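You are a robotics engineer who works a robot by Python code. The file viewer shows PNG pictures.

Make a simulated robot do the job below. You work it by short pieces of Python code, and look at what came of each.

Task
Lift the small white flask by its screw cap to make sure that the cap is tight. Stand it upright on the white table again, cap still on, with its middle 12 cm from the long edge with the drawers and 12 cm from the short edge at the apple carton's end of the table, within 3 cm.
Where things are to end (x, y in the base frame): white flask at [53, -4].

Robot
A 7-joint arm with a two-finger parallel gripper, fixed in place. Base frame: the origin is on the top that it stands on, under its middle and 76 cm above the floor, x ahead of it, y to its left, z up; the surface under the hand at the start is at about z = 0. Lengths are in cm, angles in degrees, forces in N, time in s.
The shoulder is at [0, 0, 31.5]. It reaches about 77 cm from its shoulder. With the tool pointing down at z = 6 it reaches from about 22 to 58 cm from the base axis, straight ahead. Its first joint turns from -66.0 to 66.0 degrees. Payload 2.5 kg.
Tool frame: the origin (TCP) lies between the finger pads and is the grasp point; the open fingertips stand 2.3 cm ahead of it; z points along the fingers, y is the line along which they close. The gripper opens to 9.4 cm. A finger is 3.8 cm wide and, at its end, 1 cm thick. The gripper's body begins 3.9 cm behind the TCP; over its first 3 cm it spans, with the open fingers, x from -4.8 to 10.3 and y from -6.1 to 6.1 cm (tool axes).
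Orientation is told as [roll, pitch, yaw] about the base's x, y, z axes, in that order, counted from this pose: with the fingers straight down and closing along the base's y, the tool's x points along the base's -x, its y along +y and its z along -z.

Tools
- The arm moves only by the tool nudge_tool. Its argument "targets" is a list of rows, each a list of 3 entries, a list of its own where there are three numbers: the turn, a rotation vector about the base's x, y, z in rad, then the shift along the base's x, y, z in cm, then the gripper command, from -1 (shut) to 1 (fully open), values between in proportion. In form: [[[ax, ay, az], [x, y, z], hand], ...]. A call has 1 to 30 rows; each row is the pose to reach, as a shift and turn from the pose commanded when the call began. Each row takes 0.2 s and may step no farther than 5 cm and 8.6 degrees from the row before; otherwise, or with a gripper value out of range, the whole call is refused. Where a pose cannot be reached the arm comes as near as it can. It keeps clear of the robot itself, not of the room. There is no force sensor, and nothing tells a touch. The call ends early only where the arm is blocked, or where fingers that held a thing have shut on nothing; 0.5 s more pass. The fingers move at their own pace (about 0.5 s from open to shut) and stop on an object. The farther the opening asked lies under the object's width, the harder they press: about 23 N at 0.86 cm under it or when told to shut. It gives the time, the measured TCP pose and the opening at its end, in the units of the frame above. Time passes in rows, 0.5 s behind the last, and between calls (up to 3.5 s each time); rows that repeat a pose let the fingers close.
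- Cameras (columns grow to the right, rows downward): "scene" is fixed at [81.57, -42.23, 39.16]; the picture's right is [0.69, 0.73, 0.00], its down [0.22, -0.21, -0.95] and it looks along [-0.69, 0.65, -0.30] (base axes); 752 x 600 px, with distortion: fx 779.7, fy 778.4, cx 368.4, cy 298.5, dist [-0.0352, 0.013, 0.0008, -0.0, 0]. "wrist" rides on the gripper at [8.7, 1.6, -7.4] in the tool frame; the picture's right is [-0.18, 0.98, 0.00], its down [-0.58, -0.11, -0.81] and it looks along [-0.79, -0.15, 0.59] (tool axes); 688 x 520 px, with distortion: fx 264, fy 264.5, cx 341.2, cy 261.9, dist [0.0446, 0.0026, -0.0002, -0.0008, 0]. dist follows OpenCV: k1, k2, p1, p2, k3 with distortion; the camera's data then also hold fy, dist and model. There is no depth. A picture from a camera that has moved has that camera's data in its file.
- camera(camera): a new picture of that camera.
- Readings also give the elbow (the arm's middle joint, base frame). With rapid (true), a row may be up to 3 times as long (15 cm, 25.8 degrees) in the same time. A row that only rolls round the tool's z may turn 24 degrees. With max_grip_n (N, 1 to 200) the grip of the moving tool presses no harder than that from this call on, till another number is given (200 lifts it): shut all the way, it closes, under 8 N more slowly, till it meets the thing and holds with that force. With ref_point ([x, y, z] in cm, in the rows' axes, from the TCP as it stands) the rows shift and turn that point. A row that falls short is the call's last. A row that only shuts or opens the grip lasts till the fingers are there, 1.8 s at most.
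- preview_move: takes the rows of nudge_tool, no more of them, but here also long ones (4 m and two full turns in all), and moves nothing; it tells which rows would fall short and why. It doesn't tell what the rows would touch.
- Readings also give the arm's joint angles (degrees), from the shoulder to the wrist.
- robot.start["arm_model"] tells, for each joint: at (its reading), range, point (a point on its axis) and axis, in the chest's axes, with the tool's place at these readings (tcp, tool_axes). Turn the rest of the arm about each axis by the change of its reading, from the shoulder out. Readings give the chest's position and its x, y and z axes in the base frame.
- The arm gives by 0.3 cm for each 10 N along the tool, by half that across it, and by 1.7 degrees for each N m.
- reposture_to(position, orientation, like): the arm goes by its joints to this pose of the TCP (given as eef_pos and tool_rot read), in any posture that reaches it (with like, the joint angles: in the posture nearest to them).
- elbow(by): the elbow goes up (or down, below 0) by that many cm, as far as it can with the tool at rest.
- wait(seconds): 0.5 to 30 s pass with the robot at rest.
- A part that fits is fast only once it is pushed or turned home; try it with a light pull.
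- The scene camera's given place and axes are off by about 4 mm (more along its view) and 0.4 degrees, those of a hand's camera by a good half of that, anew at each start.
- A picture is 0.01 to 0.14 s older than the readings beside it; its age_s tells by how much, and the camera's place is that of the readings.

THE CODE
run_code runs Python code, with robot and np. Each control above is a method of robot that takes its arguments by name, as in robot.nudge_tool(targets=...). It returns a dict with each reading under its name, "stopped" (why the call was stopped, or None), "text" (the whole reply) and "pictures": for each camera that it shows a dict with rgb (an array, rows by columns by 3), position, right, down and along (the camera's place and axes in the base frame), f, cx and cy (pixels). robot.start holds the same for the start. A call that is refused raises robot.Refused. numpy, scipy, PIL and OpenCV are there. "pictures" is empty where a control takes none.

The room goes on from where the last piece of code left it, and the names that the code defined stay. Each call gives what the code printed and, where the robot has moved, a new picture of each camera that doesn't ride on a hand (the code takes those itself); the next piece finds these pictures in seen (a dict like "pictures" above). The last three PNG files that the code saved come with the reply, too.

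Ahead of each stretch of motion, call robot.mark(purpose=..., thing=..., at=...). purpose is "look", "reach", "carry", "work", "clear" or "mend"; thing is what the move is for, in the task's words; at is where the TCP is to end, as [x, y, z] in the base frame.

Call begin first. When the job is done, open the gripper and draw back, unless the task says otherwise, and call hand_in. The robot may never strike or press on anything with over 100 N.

Request:
begin()

```text
The code runs in /workdir/runs/start0.
t: 0.0
eef_pos: [30.76, 25.67, 32.84]
tool_rot: [-0.5, 0.2, 0.0]
gripper_width: 9.42
joint angles: [-39.8, 17.2, 0.2, 96.0, -0.2, 67.2, 40.2]
elbow: [8.78, 7.26, 59.3]
chest position: [0.02, -0.02, 31.56]
chest axes: [[1.0, 0.0, 0.0], [0.0, 1.0, 0.0], [0.0, 0.0, 1.0]]
at 0 s; pictures: scene
```

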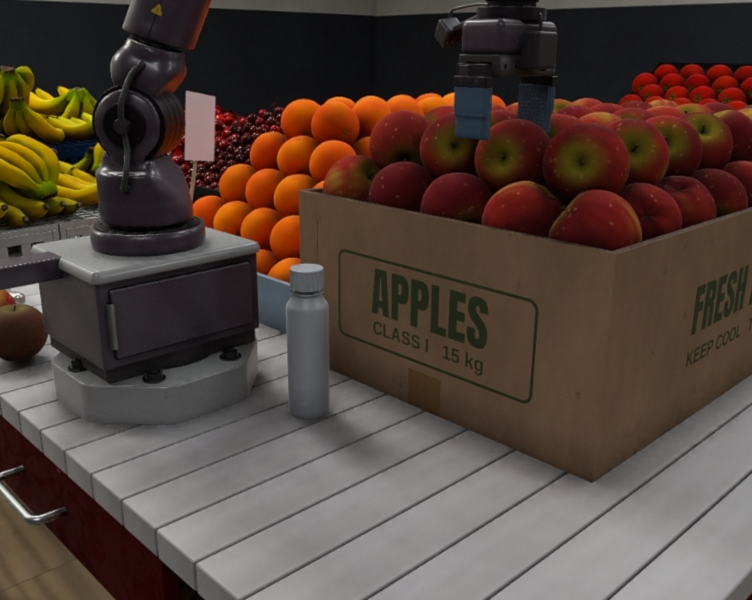

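```python
import numpy as np, cv2
from PIL import Image
s=robot.start
for k,v in s.items():
    if k!='pictures': print(k, v)
for k,v in s['pictures'].items():
    print(k,{a:b for a,b in v.items() if a!='rgb'})
sc=s['pictures']['scene']
Image.fromarray(sc['rgb']).crop((240,230,400,450)).resize((800,1100),Image.BICUBIC).save('crop.png')
w=robot.camera(camera='wrist')
print(w['text'])
wp=w['pictures']['wrist']
print({a:b for a,b in wp.items() if a!='rgb'})
Image.fromarray(wp['rgb']).save('w0.png')
Image.fromarray(sc['rgb']).resize((1504,1200),Image.BICUBIC).save('s0.png')
```

```text
stopped None
text t: 0.0
eef_pos: [30.76, 25.67, 32.84]
tool_rot: [-0.5, 0.2, 0.0]
gripper_width: 9.42
joint angles: [-39.8, 17.2, 0.2, 96.0, -0.2, 67.2, 40.2]
elbow: [8.78, 7.26, 59.3]
chest position: [0.02, -0.02, 31.56]
chest axes: [[1.0, 0.0, 0.0], [0.0, 1.0, 0.0], [0.0, 0.0, 1.0]]
t 0.0
eef_pos [30.76, 25.67, 32.84]
tool_rot [-0.5, 0.2, 0.0]
gripper_width 9.42
joint angles [-39.8, 17.2, 0.2, 96.0, -0.2, 67.2, 40.2]
elbow [8.78, 7.26, 59.3]
chest position [0.02, -0.02, 31.56]
chest axes [[1.0, 0.0, 0.0], [0.0, 1.0, 0.0], [0.0, 0.0, 1.0]]
arm_model {'at': [-39.8, 17.24, 0.24, 95.98, -0.2, 67.2, 40.23], 'range': [[-64.0, 64.0], [-84.0, 118.0], [-147.0, 147.0], [2.0, 147.0], [-164.0, 164.0], [-115.0, 115.0], [-172.0, 172.0]], 'point': [[0.0, 0.0, -11.5], [0.0, 0.0, 0.0], [2.05, 1.71, 8.6], [8.83, 7.37, 27.84], [16.41, 13.74, 26.57], [30.76, 25.8, 18.53], [30.74, 25.76, 12.13]], 'axis': [[0.0, 0.0, -1.0], [-0.6401, 0.7683, 0.0], [0.2277, 0.1897, 0.9551], [-0.6431, 0.7658, 0.0012], [0.7034, 0.5913, -0.3943], [-0.6441, 0.7649, -0.002], [-0.0043, -0.0063, -1.0]], 'slides': [False, False, False, False, False, False, False], 'tcp': [30.69, 25.7, 1.43], 'tool_axes': [[-1.0, 0.0023, 0.0043], [0.0022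, 1.0, -0.0063], [-0.0043, -0.0063, -1.0]]}
scene {'position': array([ 81.57, -42.23,  39.16]), 'right': array([0.6863, 0.7273, 0.    ]), 'down': array([ 0.2212, -0.2087, -0.9526]), 'along': array([-0.6929,  0.6538, -0.3041]), 'f': 779.7, 'cx': 368.4, 'cy': 298.5, 'fy': 778.4, 'dist': array([-0.0352,  0.013 ,  0.0008, -0.    ,  0.    ]), 'model': 'radial', 'age_s': 0.119}
wrist {'position': array([22.01, 27.4 , 40.34]), 'right': array([ 0.1866,  0.9824, -0.008 ]), 'down': array([ 0.5835, -0.1043,  0.8054]), 'along': array([ 0.7904, -0.1549, -0.5927]), 'f': 264.0, 'cx': 341.2, 'cy': 261.9, 'fy': 264.5, 'dist': array([ 0.0446,  0.0026, -0.0002, -0.0008,  0.    ]), 'model': 'radial', 'age_s': 0.035}
taken
{'position': array([22.01, 27.4 , 40.34]), 'right': array([ 0.1866,  0.9824, -0.008 ]), 'down': array([ 0.5835, -0.1043,  0.8054]), 'along': array([ 0.7904, -0.1549, -0.5927]), 'f': 264.0, 'cx': 341.2, 'cy': 261.9, 'fy': 264.5, 'dist': array([ 0.0446,  0.0026, -0.0002, -0.0008,  0.    ]), 'model': 'radial', 'age_s': 0.035}
at 0 s; pictures: crop.png, w0.png, s0.png
```

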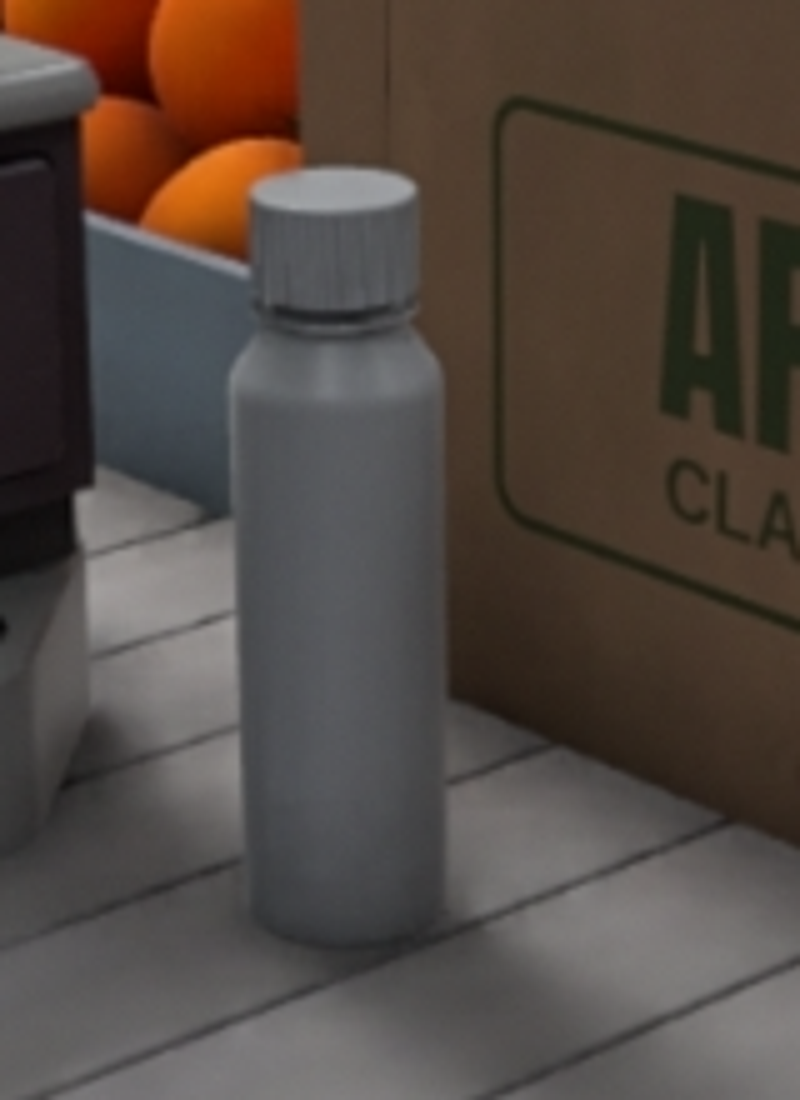

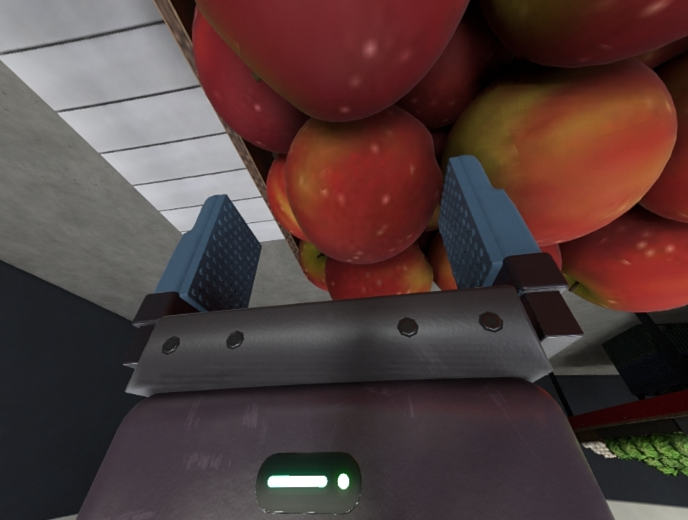

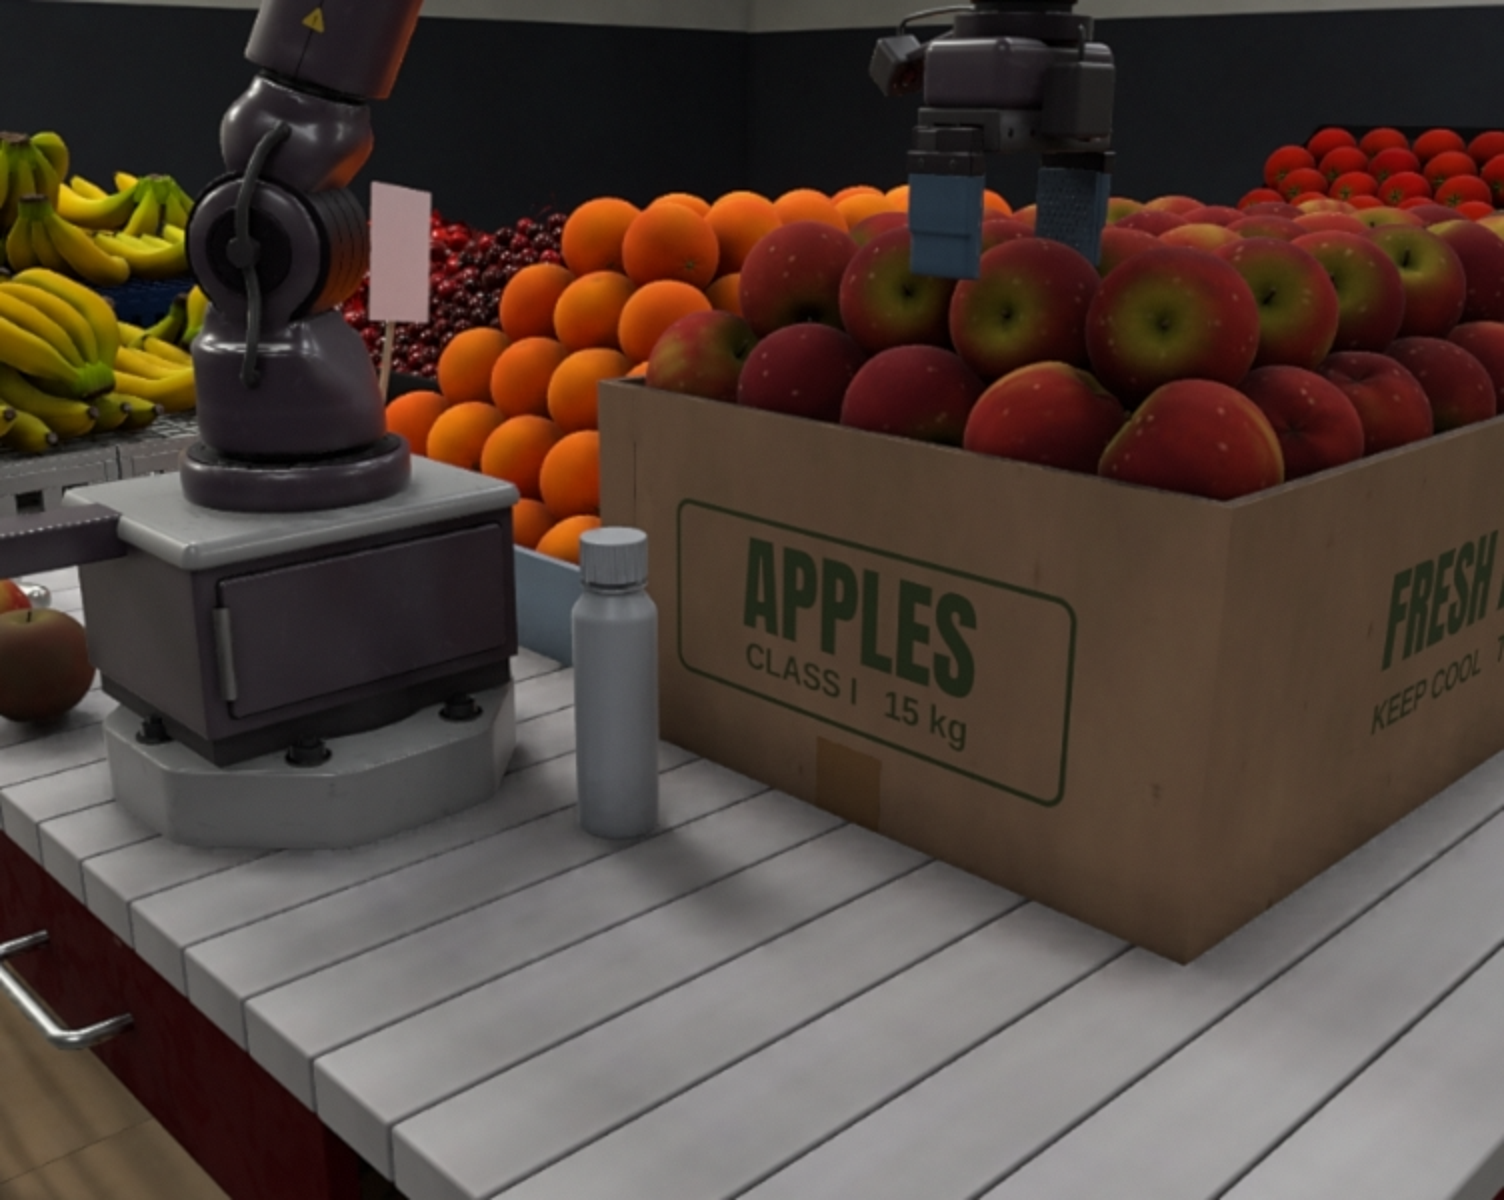

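```python
def K(c): return np.array([[c['f'],0,c['cx']],[0,c['fy'],c['cy']],[0,0,1.]])
def Rm(c): return np.array([c['right'],c['down'],c['along']])
def ray(c,u,v):
    p=cv2.undistortPoints(np.array([[[u,v]]],float),K(c),np.array(c['dist'],float))[0,0]
    d=Rm(c).T@np.array([p[0],p[1],1]); return d/np.linalg.norm(d)
def hit(c,u,v,z=0,ax=2):
    d=ray(c,u,v);o=np.array(c['position']); return o+d*(z-o[ax])/d[ax]
def proj(c,P):
    P=np.atleast_2d(np.array(P,float)); q=(P-c['position'])@Rm(c).T
    return cv2.projectPoints(q,np.zeros(3),np.zeros(3),K(c),np.array(c['dist'],float))[0][:,0]
np.set_printoptions(precision=2,suppress=True)
for n,(u,v) in dict(flfront=(310,419.3),cart_corner=(592.5,482),cart_l=(331,369),e1=(197,563),e2=(157,531),e3=(93,474),e4=(20,410),e5=(237,599), far=(751,590),pedest=(150,424)).items():
    print(n,hit(sc,u,v))
cc=hit(sc,592.5,482)
print('corner top',hit(sc,614,252,cc[1],1),hit(sc,614,252,cc[0],0))
print('left top',hit(sc,299,190,cc[1],1))
print(proj(sc,[[53,-4,0],[53,-4,15],[0,0,0],[0,0,31.5],[30.76,25.67-5,30.5],[30.76,25.67+5,30.5]]))
a=sc['rgb']
Image.fromarray(a).crop((280,255,340,315)).resize((960,960),Image.BICUBIC).save('c1.png')
Image.fromarray(a).crop((280,375,340,435)).resize((960,960),Image.BICUBIC).save('c2.png')
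```

```text
flfront [20.06  6.88  0.  ]
cart_corner [48.85 17.99  0.  ]
cart_l [10.77 17.96  0.  ]
e1 [ 33.71 -15.98   0.  ]
e2 [ 27.57 -16.14   0.  ]
e3 [ 14.8 -16.    0. ]
e4 [ -4.48 -15.92   0.  ]
e5 [ 39.52 -16.09   0.  ]
far [65.74 12.91  0.  ]
pedest [ 8.91 -6.7   0.  ]
corner top [48.7  17.99 22.57] [48.85 17.71 22.65]
left top [ 5.09 17.99 22.49]
[[480.51 612.73]
 [490.79 428.47]
 [163.79 383.01]
 [141.66 123.35]
 [475.53 140.05]
 [533.34 133.4 ]]
at 0 s; pictures: c1.png, c2.png
```

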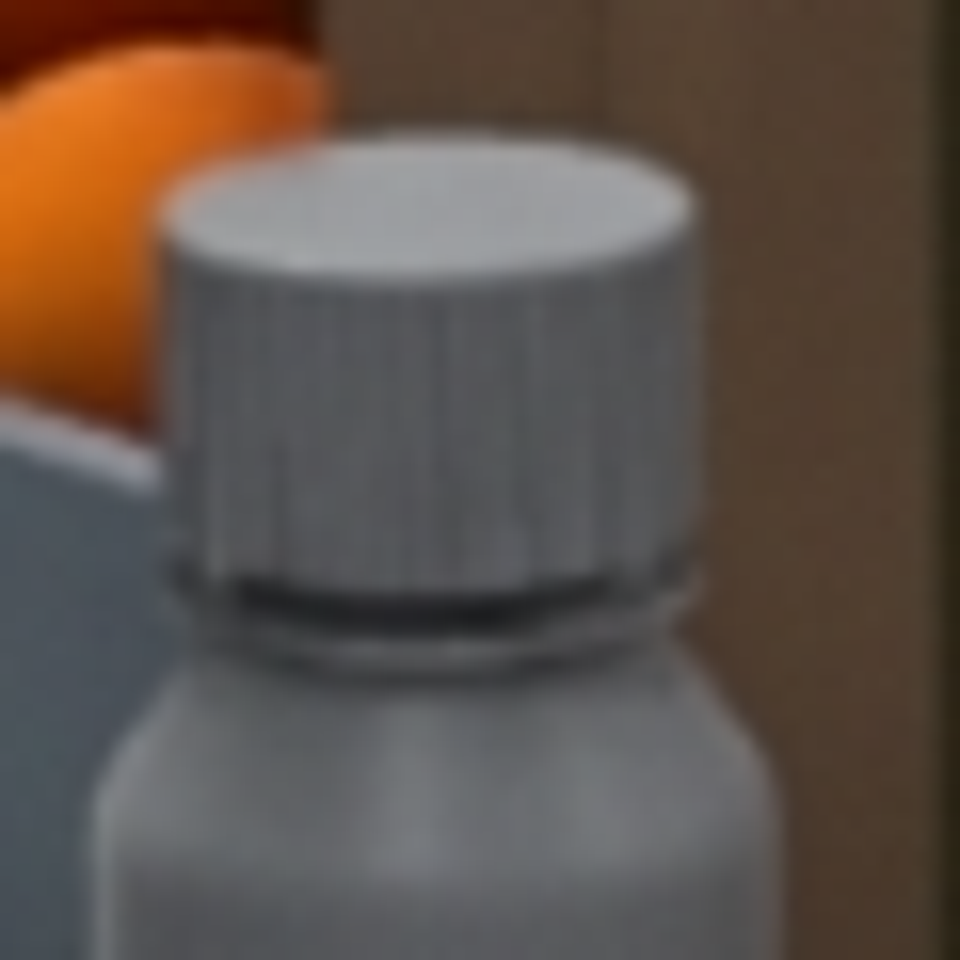

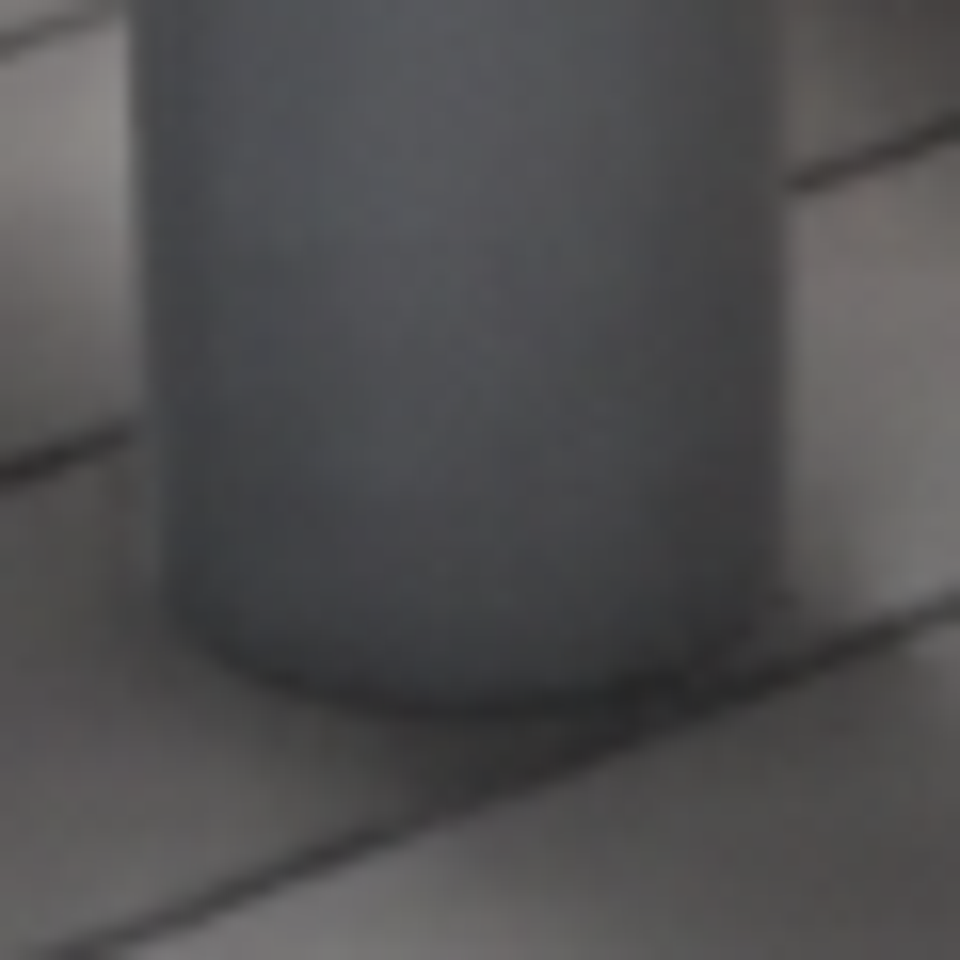

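```python
def cpx(x,y,x0,y0,s=16): return (x0+x/s-0.5,y0+y/s-0.5)
fr=hit(sc,*cpx(475,712,280,375)); print(fr)
dh=fr-sc['position']; dh[2]=0; dh/=np.linalg.norm(dh)
C=fr+dh*2.1; print('centre',C)
def onaxis(c,u,v,C,off=0):
    d=ray(c,u,v);o=c['position']; n=np.array([C[0]-o[0],C[1]-o[1],0]);n/=np.linalg.norm(n)
    return o+d*((np.array(C)-o)@n-off)/(d@n)
L=onaxis(sc,*cpx(158,212,280,255),C);R=onaxis(sc,*cpx(700,203,280,255),C)
print('cap top',L,R,np.linalg.norm(L-R),(L+R)/2)
print('cap bottom front',onaxis(sc,*cpx(430,598,280,255),C,1.8),'top front',onaxis(sc,*cpx(430,280,280,255),C,1.8))
print('ring',onaxis(sc,*cpx(430,655,280,255),C,1.75))
L=onaxis(sc,*cpx(88,850,280,255),C);R=onaxis(sc,*cpx(785,850,280,255),C);print('body',L,R,np.linalg.norm(L-R))
for (u,v,r) in [(512,153,37),(586,165,43),(450,145,31),(400,140,30)]:
    for y in (24,26,28):
        p=hit(sc,u,v,y,1); dep=(p-sc['position'])@sc['along']; print(p, r*dep/779.7)
print('pedestal', hit(sc,96,272,8,0), hit(sc,258,243,8,0))
p0=np.array(s['eef_pos'])
rows=[[[0,0,0],list(np.array(p)-p0),1] for p in [(30,24,36.5),(24,12,36),(18.4,8.2,26),(18.4,8.2,17),(20,6,23),(53,-4,22),(53,-4,17),(53,-4,28)]]
print(robot.preview_move(targets=rows)['text'])
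```

```text
[19.94  6.86  0.  ]
centre [18.3   8.17  0.  ]
cap top [17.24  6.84 16.94] [19.5   9.67 16.91] 3.6223223806539933 [18.37  8.26 16.93]
cap bottom front [19.74  7.09 14.74] top front [19.77  7.13 16.93]
ring [19.69  7.11 14.33]
body [16.86  6.36 12.45] [19.81 10.06 12.32] 4.73390203561629
[32.92 24.   29.11] 3.799427875864327
[31.45 26.   28.81] 3.9141622221081533
[29.98 28.   28.5 ] 4.02889656835198
[41.64 24.   28.78] 4.087931397225708
[40.43 26.   28.47] 4.211377913826212
[39.23 28.   28.16] 4.334824430426717
[24.5  24.   29.21] 3.414079753563453
[22.78 26.   28.91] 3.5171774359902517
[21.05 28.   28.61] 3.6202751184170507
[16.78 24.   29.15] 3.510632430132431
[14.82 26.   28.85] 3.6166457905471203
[12.86 28.   28.54] 3.722659150961809
pedestal [  8.   -10.51  17.94] [ 8.    9.4  17.61]
would fall short: row 4, 5 (row 4: joint 4 at its end (1 is at the shoulder); short by 6.8 cm and 0.0 degrees; another posture of the arm reaches the last pose)
at 0 s; pictures: scene
```

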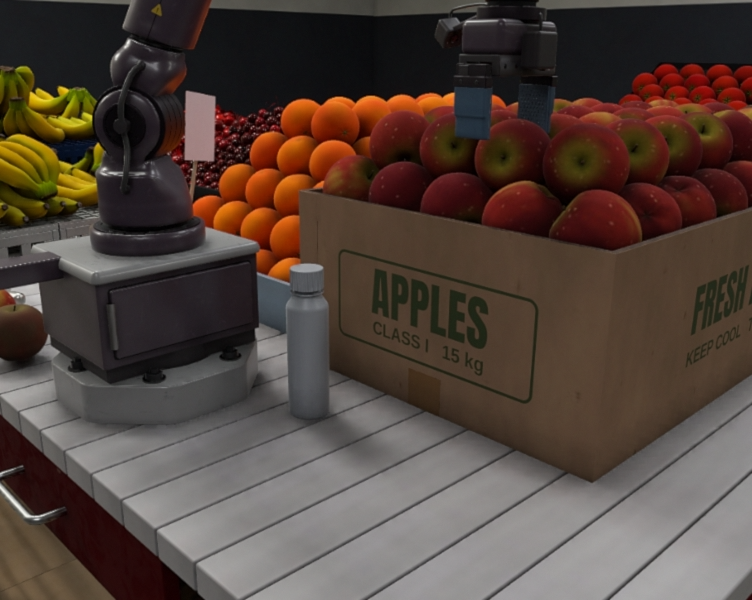

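```python
from scipy.interpolate import CubicSpline, PchipInterpolator
from scipy.spatial.transform import Rotation as Rot
def path(pts,n,ease=True):
    pts=np.array(pts,float); d=np.r_[0,np.cumsum(np.linalg.norm(np.diff(pts,axis=0),axis=1))]
    f=PchipInterpolator(d,pts); uu=np.linspace(0,d[-1],600); P=f(uu)
    sl=np.r_[0,np.cumsum(np.linalg.norm(np.diff(P,axis=0),axis=1))]
    t=np.arange(1,n+1)/n; e=(0.25*t+0.75*(0.5-0.5*np.cos(np.pi*t))) if ease else t
    return f(np.interp(e*sl[-1],sl,uu)),e
TH=np.radians(14)
P,e=path([p0,(30.7,25.5,36.6),(29.6,22,38.3),(26.5,15,37),(23,9.3,31),(20.3,8.26,23.9)],15)
rv=(Rot.from_euler('xyz',[0,14,0],degrees=True)*Rot.from_euler('xyz',[-0.4,0.2,0],degrees=True).inv()).as_rotvec()
k=np.clip((e-0.15)/0.75,0,1)
rows1=[[list(map(float,rv*kk)),list(map(float,p-p0)),1] for p,kk in zip(P,k)]
print(P)
print(robot.preview_move(targets=rows1)['text'])
ex=[[list(map(float,rv)),list(map(float,np.array(p)-p0)),1] for p in [(18.66,8.26,17.06),(18.66,8.26,22),(35,1,22),(53.3,-4,22),(53.3,-4,17),(53.5,-4,22),(52,-4,29)]]
print(robot.preview_move(targets=rows1+ex)['text'])
```

```text
[[30.76 25.66 33.65]
 [30.74 25.63 34.99]
 [30.68 25.43 36.79]
 [30.13 23.63 37.96]
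 [29.3  21.19 38.28]
 [28.2  18.54 37.94]
 [26.94 15.85 37.28]
 [25.64 13.31 36.09]
 [24.52 11.2  34.19]
 [23.46  9.69 31.99]
 [22.42  8.96 29.71]
 [21.59  8.56 27.64]
 [20.98  8.35 25.94]
 [20.55  8.27 24.67]
 [20.3   8.26 23.9 ]]
every row is in reach
every row is in reach
at 0 s; pictures: scene
```

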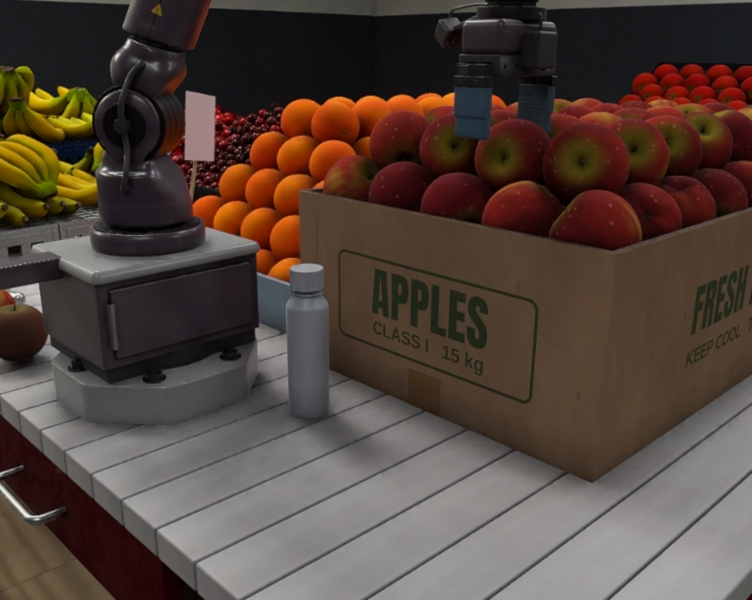

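```python
robot.mark(purpose='reach',thing='screw cap of the small white flask',at=[18.7,8.3,17.1])
r=robot.nudge_tool(targets=rows1); print(r['text'])
w1=robot.camera(camera='wrist')['pictures']['wrist']; s1=robot.camera(camera='scene')['pictures']['scene']
def circ(C,rad,n=60):
    t=np.linspace(0,2*np.pi,n); return np.c_[C[0]+rad*np.cos(t),C[1]+rad*np.sin(t),np.full(n,C[2])]
def overlay(c,sets,box,sf,name):
    im=np.array(Image.fromarray(c['rgb']).crop(box).resize(((box[2]-box[0])*sf,(box[3]-box[1])*sf),Image.BICUBIC))
    for S in sets:
        for u,v in proj(c,S): cv2.circle(im,(int((u-box[0]+.5)*sf),int((v-box[1]+.5)*sf)),1,(255,0,0),-1)
    Image.fromarray(im).save(name)
overlay(w1,[circ([18.37,8.26,16.93],1.81),circ([18.37,8.26,0],2.37)],(0,0,688,520),2,'w1.png')
print(proj(w1,[18.37,8.26,16.93]))
```

```text
t: 3.4
eef_pos: [20.3, 8.24, 24.02]
tool_rot: [0.2, 14.2, -0.2]
gripper_width: 9.42
joint angles: [-26.5, 2.2, -7.9, 136.5, 6.1, 54.8, 14.7]
elbow: [3.52, 1.12, 61.41]
joints allow a turn about the tool's z of: [150.0, -180.0]
chest position: [0.02, -0.02, 31.56]
chest axes: [[1.0, 0.0, 0.0], [0.0, 1.0, 0.0], [0.0, 0.0, 1.0]]
[[338.8  150.83]]
at 3 s; pictures: scene, w1.png
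```

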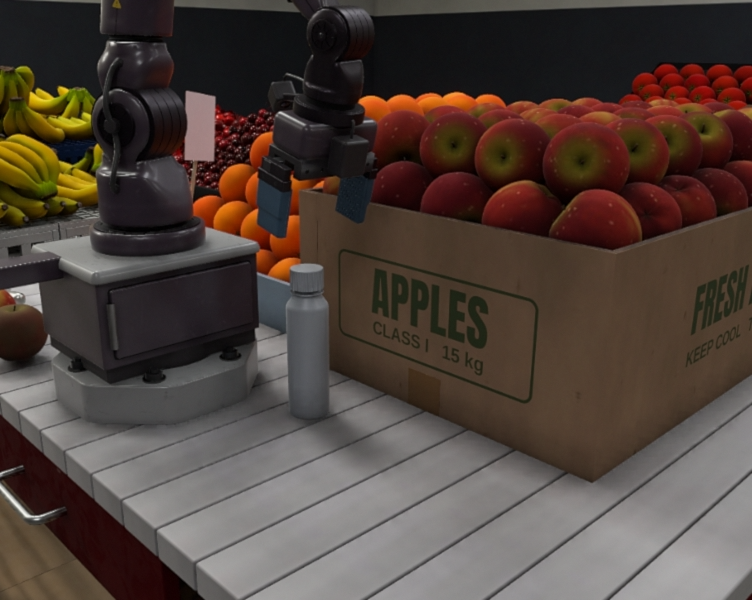

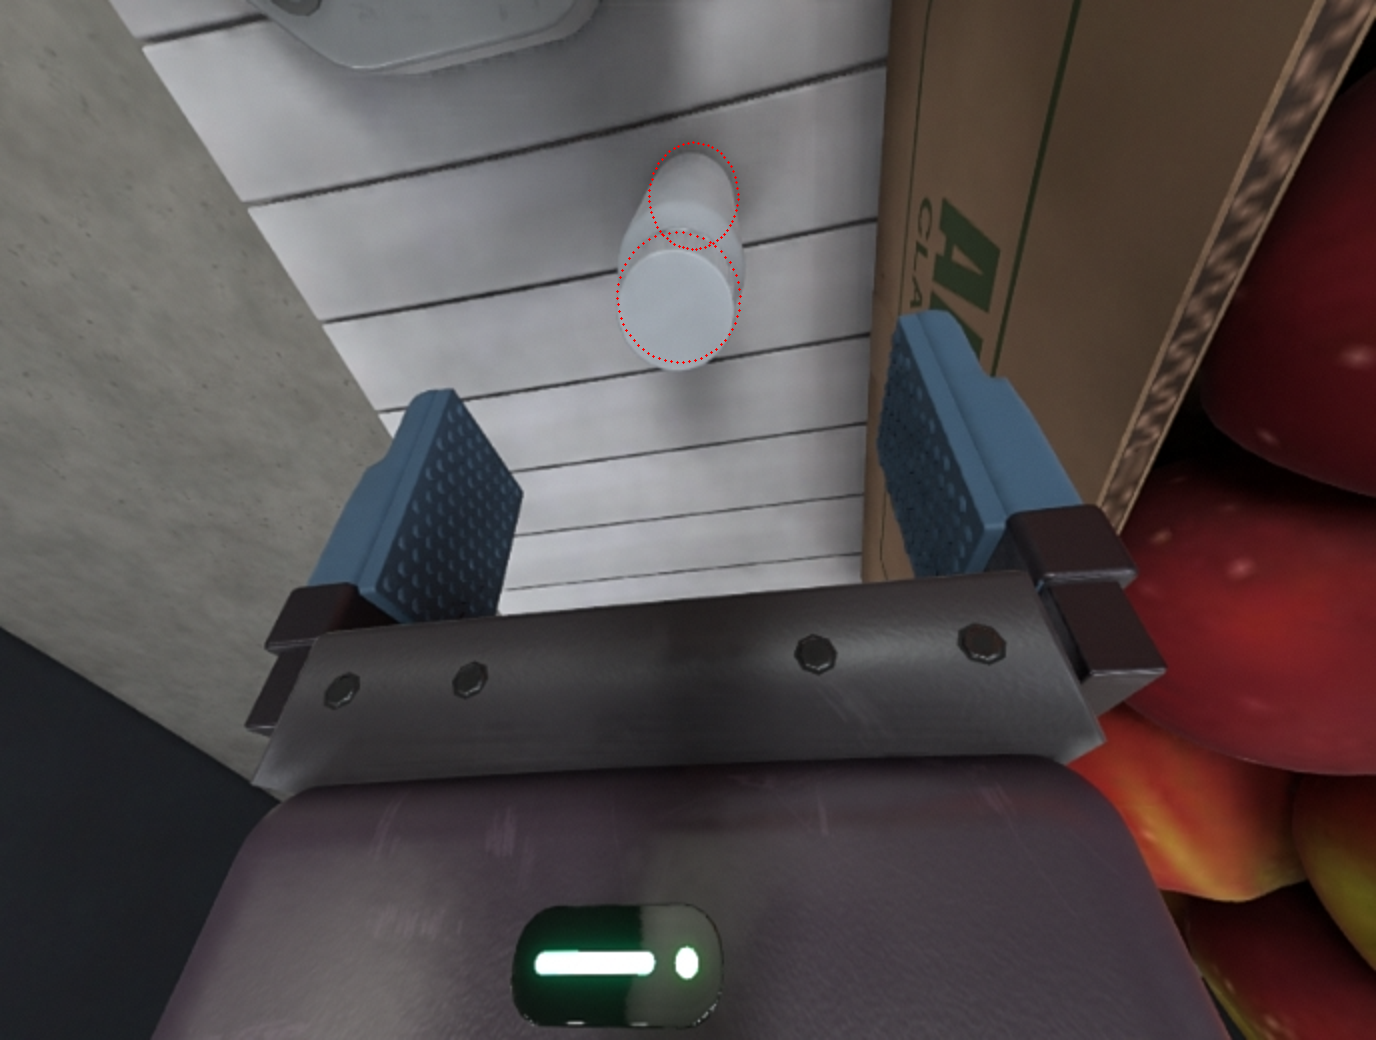

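```python
def tri(obs):
    A=np.zeros((3,3));b=np.zeros(3)
    for c,u,v in obs:
        d=ray(c,u,v);M=np.eye(3)-np.outer(d,d);A+=M;b+=M@c['position']
    X=np.linalg.solve(A,b); return X,[np.linalg.norm(np.cross(X-c['position'],ray(c,u,v))) for c,u,v in obs]
print(tri([(sc,*cpx(429,207,280,255)),(w1,337.8,154.7)]), hit(w1,337.8,154.7,16.9))
for u,v in [(619,310),(734,308),(677,249),(678,370)]: print(hit(w1,u/2-.5,v/2-.5,16.9))
def toolR(rot): return Rot.from_euler('xyz',rot,degrees=True).as_matrix()@np.diag([-1,1,-1])
def pads(r):
    R=toolR(r['tool_rot']);p=np.array(r['eef_pos']);h=r['gripper_width']/2;out=[]
    for sg in (-1,1):
        q=[[x,sg*h,2.3] for x in np.linspace(-1.9,1.9,15)]+[[x,sg*h,z] for x in(-1.9,1.9) for z in np.linspace(-2.3,2.3,15)]
        out.append(np.array(q)@R.T+p)
    return out
overlay(w1,pads(r),(150,60,560,330),3,'w1.png')
overlay(s1,pads(r)+[circ([18.37,8.26,16.93],1.81)],(240,160,390,320),7,'s1.png')
```

```text
(array([18.54,  8.15, 16.99]), [np.float64(0.024358693113277673), np.float64(0.024358693113267597)]) [18.58  8.16 16.9 ]
[18.28  6.45 16.9 ]
[18.81  9.85 16.9 ]
[16.98  8.48 16.9 ]
[20.41  7.85 16.9 ]
at 3 s; pictures: w1.png, s1.png
```

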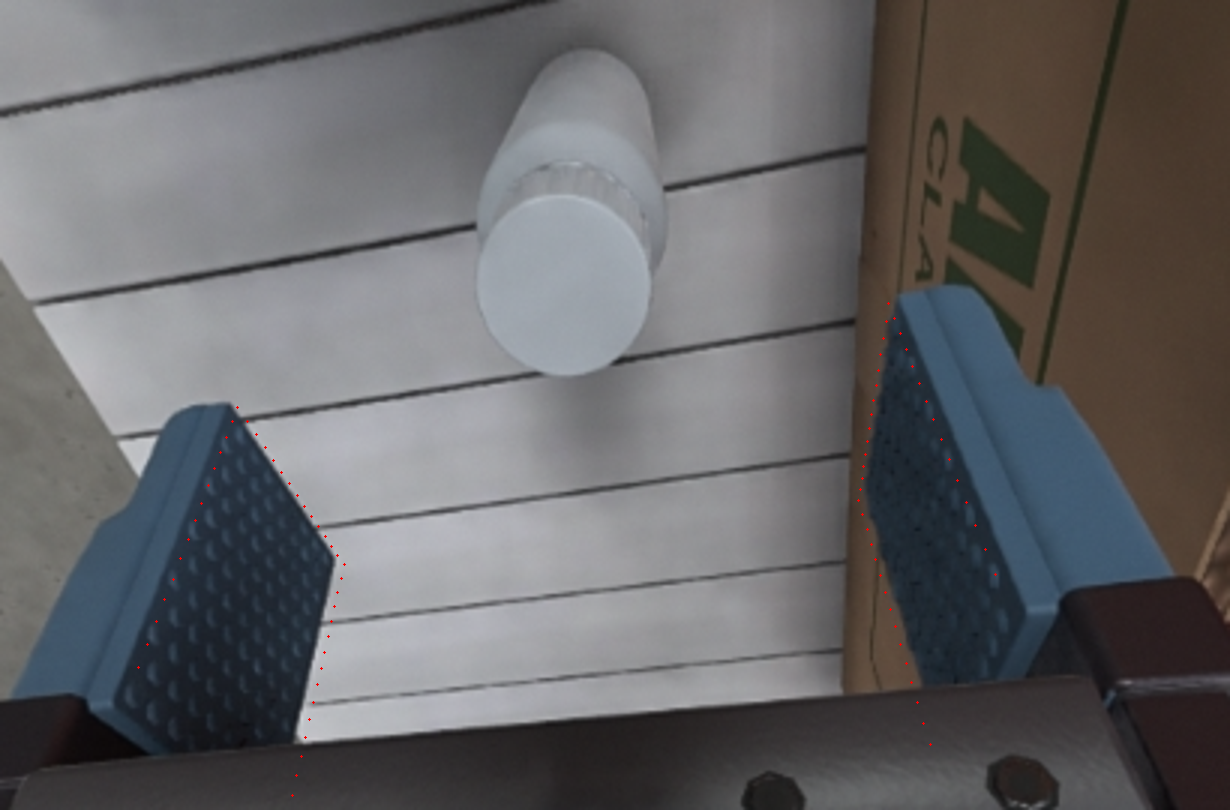

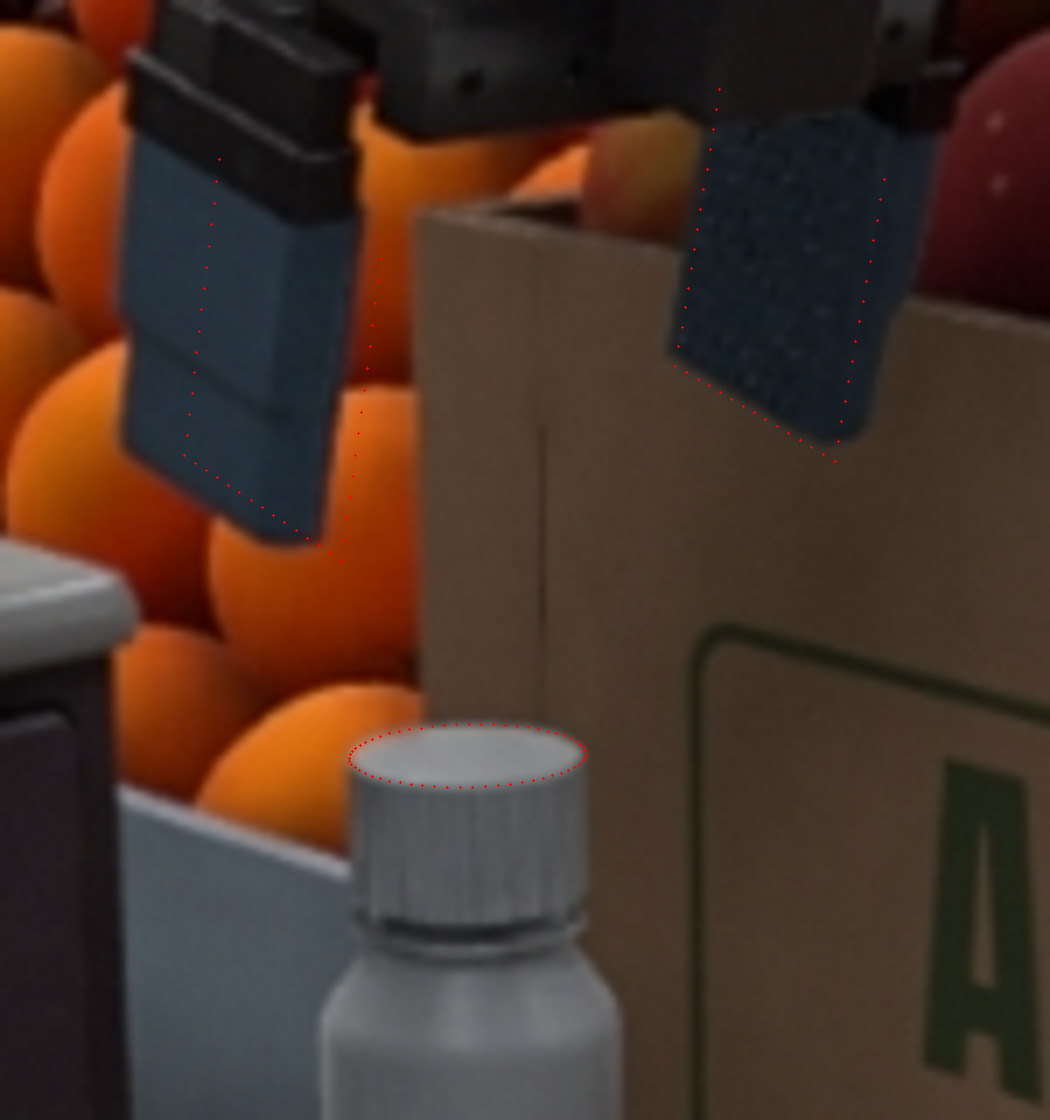

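```python
cur=np.array(r['eef_pos']); G=np.array([18.9,8.2,16.98])
P,e=path([cur,G],6)
rows=[[[0,0,0],list(map(float,p-cur)),float(1-0.7*ee)] for p,ee in zip(P,e)]
rows+=[[[0,0,0],list(map(float,G-cur)),0.15],[[0,0,0],list(map(float,G-cur)),-1]]
pv=robot.preview_move(targets=rows)['text'];print(pv)
if 'every row' in pv:
    robot.mark(purpose='reach',thing='screw cap of the small white flask',at=G.tolist())
    r=robot.nudge_tool(targets=rows); print(r['text'])
    w2=robot.camera(camera='wrist')['pictures']['wrist']; s2=robot.camera(camera='scene')['pictures']['scene']
    overlay(w2,[],(150,60,560,330),3,'w1.png')
    overlay(s2,[],(240,200,390,440),5,'s1.png')
```

```text
every row is in reach
t: 6.1
eef_pos: [18.74, 8.26, 16.87]
tool_rot: [-0.2, 13.9, -0.2]
gripper_width: 3.48
joint angles: [-26.1, 14.0, -6.4, 142.7, 10.1, 37.0, 11.1]
elbow: [8.9, 4.23, 59.86]
joints allow a turn about the tool's z of: [180.0, -260.0]
chest position: [0.02, -0.02, 31.56]
chest axes: [[1.0, 0.0, 0.0], [0.0, 1.0, 0.0], [0.0, 0.0, 1.0]]
at 6 s; pictures: scene, w1.png, s1.png
```

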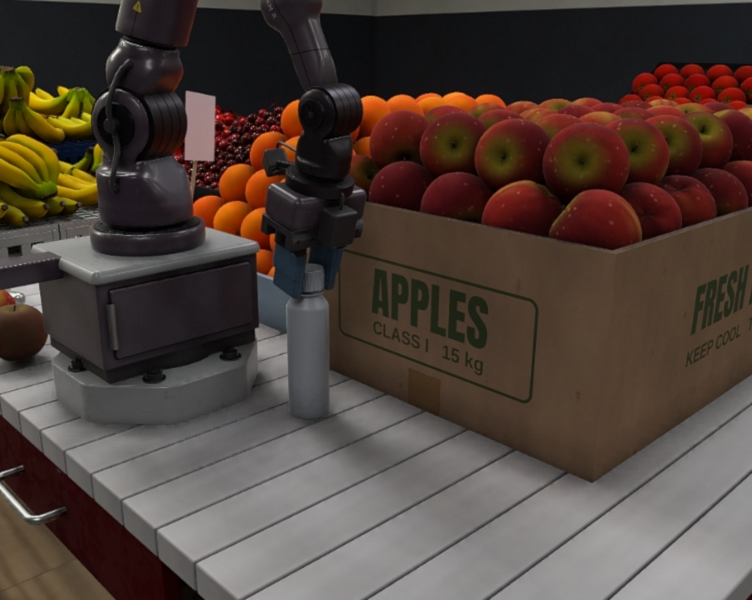

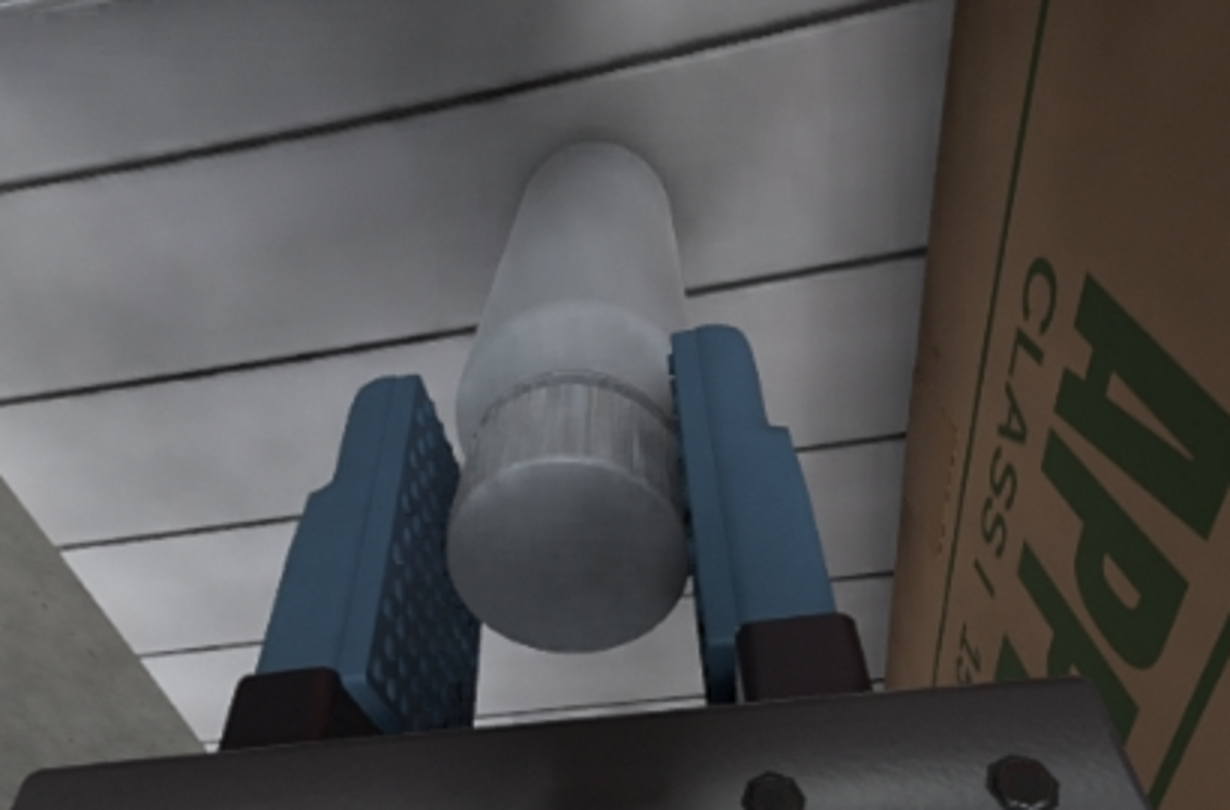

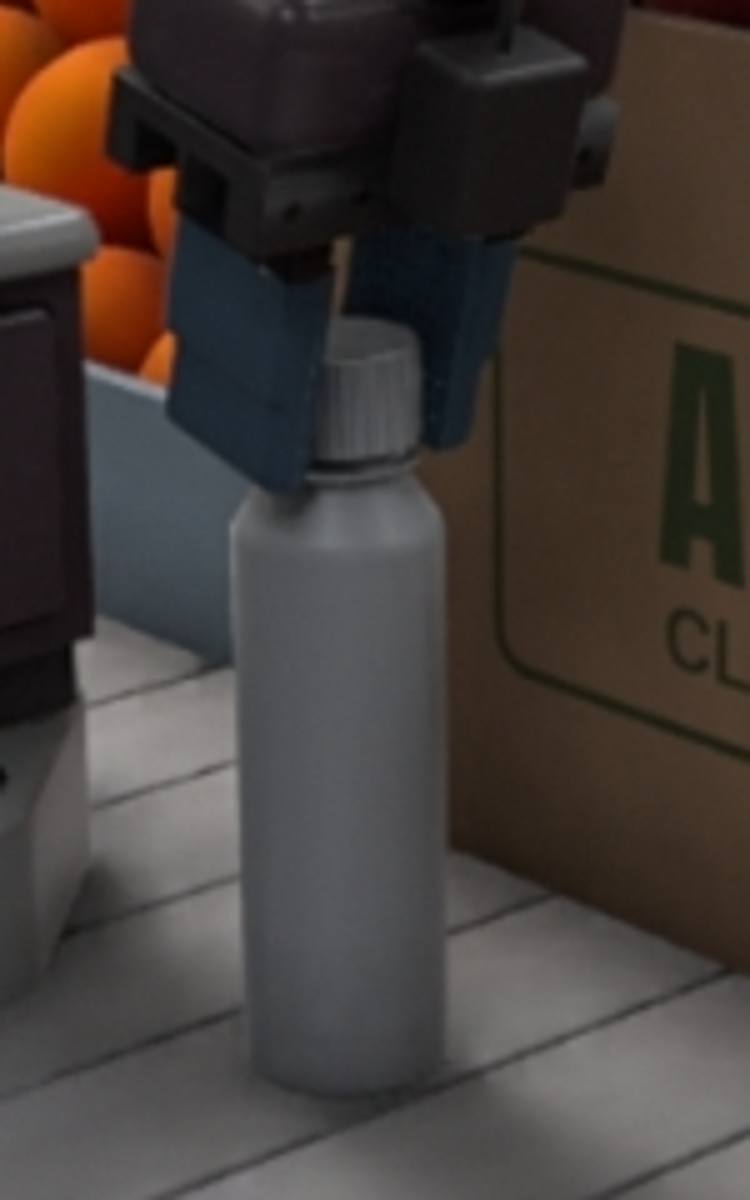

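```python
g0=np.array(r['eef_pos']); rg=r
P,e=path([[0,0,0],[0.5,0,10]],7)
rows=[[[0,0,0],list(map(float,p)),-1] for p in P]
pv=robot.preview_move(targets=rows)['text'];print(pv)
if 'every row' in pv:
    robot.mark(purpose='carry',thing='small white flask, lifted by its screw cap',at=(g0+P[-1]).tolist())
    r=robot.nudge_tool(targets=rows); print(r['text'])
    w3=robot.camera(camera='wrist')['pictures']['wrist']; s3=robot.camera(camera='scene')['pictures']['scene']
    d=np.array(r['eef_pos'])-g0
    overlay(w3,[],(150,60,560,330),3,'w1.png')
    overlay(s3,[circ(np.array([18.33,8.2,0])+d,2.2),circ(np.array([18.33,8.2,12.4])+d,2.35)],(240,120,390,400),4,'s1.png')
```

```text
every row is in reach
t: 7.6
eef_pos: [19.34, 8.19, 26.17]
tool_rot: [-0.2, 13.8, -0.2]
gripper_width: 0.0
joint angles: [-26.5, -2.8, -7.1, 136.7, 4.8, 59.2, 16.7]
elbow: [1.22, 0.15, 61.34]
joints allow a turn about the tool's z of: [150.0, -190.0]
chest position: [0.02, -0.02, 31.56]
chest axes: [[1.0, 0.0, 0.0], [0.0, 1.0, 0.0], [0.0, 0.0, 1.0]]
stopped in row 6: the held thing left the tool; the commanded pose is now the measured one
at 8 s; pictures: scene, w1.png, s1.png
```

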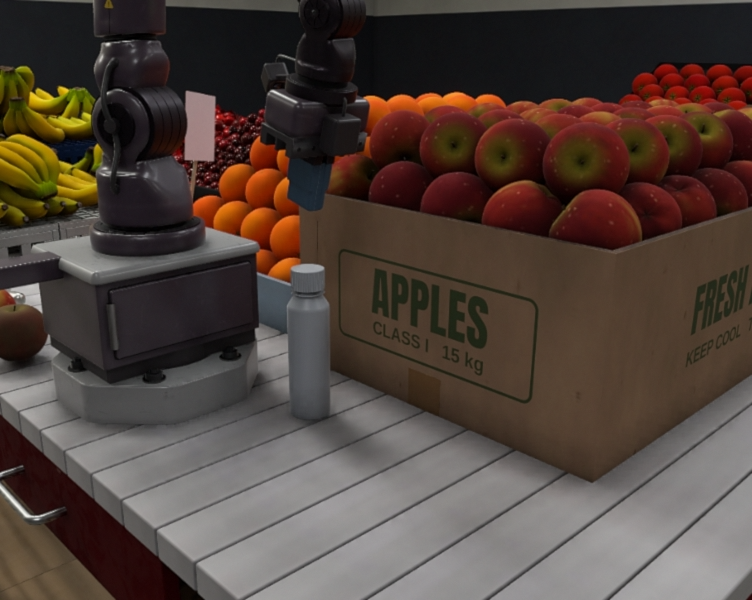

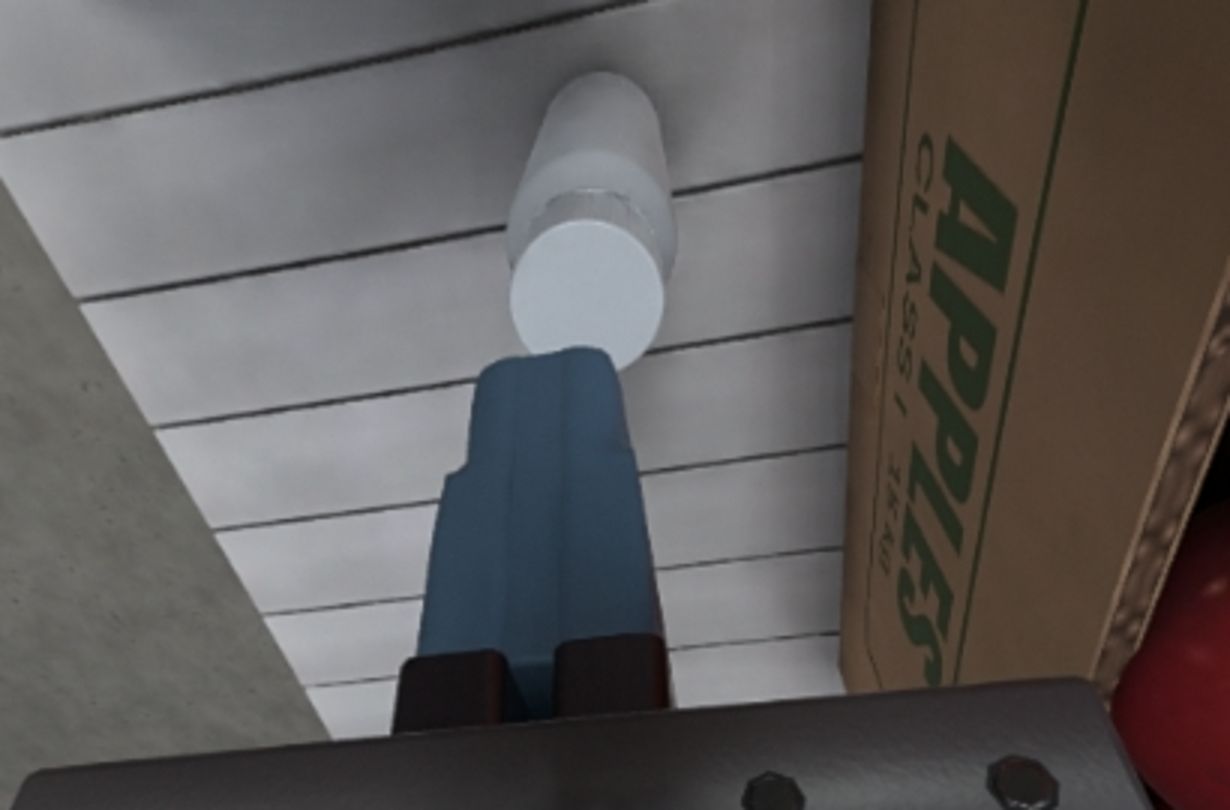

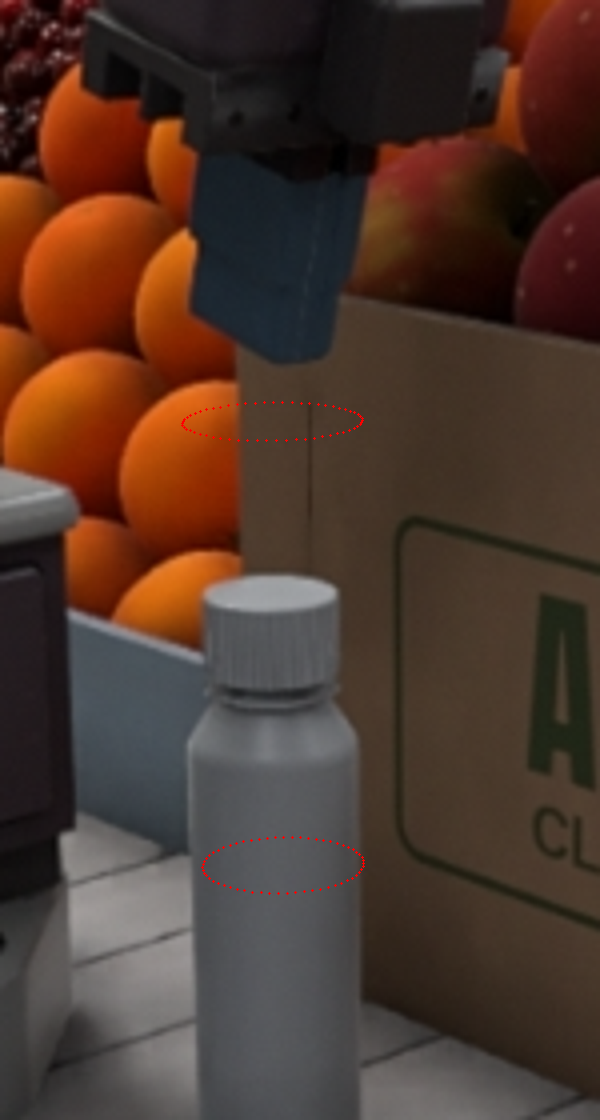

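```python
def avg(cam,n=6):
    ps=[robot.camera(camera=cam)['pictures'][cam] for _ in range(n)]
    c=dict(ps[-1]); c['rgb']=np.mean([p['rgb'] for p in ps],0).round().astype(np.uint8); return c
s3=avg('scene'); w3=avg('wrist')
def strip(cs,box,sf,name,gain=1.6):
    ims=[np.clip(np.array(Image.fromarray(c['rgb']).crop(box).resize(((box[2]-box[0])*sf,(box[3]-box[1])*sf),Image.BICUBIC))*gain,0,255).astype(np.uint8) for c in cs]
    Image.fromarray(np.hstack(ims)).save(name)
strip([s1,s2,s3],(270,250,340,320),8,'a.png')
strip([s1,s2,s3],(275,375,345,430),8,'b.png')
strip([w2],(270,150,410,300),8,'c.png')
print(hit(w3,150+587/3-.5,60+300/3-.5,16.9))
for box in [(292,266,322,290),(290,395,330,422)]:
    t=cv2.resize(s1['rgb'][box[1]-4:box[3]+2,box[0]-4:box[2]+4],None,fx=8,fy=8,interpolation=cv2.INTER_CUBIC)
    for c in (s2,s3):
        im=cv2.resize(c['rgb'][box[1]-9:box[3]+7,box[0]-9:box[2]+9],None,fx=8,fy=8,interpolation=cv2.INTER_CUBIC)
        m=cv2.matchTemplate(im,t,cv2.TM_CCOEFF_NORMED); _,mx,_,l=cv2.minMaxLoc(m); print(box,mx,np.array(l)/8-5)
```

```text
[18.74  8.15 16.9 ]
(292, 266, 322, 290) 0.15368568897247314 [3.38 0.88]
(292, 266, 322, 290) 0.9785510301589966 [1.   0.38]
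(290, 395, 330, 422) 0.9957040548324585 [0. 0.]
(290, 395, 330, 422) 0.9789053201675415 [0.75 0.25]
at 8 s; pictures: a.png, b.png, c.png
```

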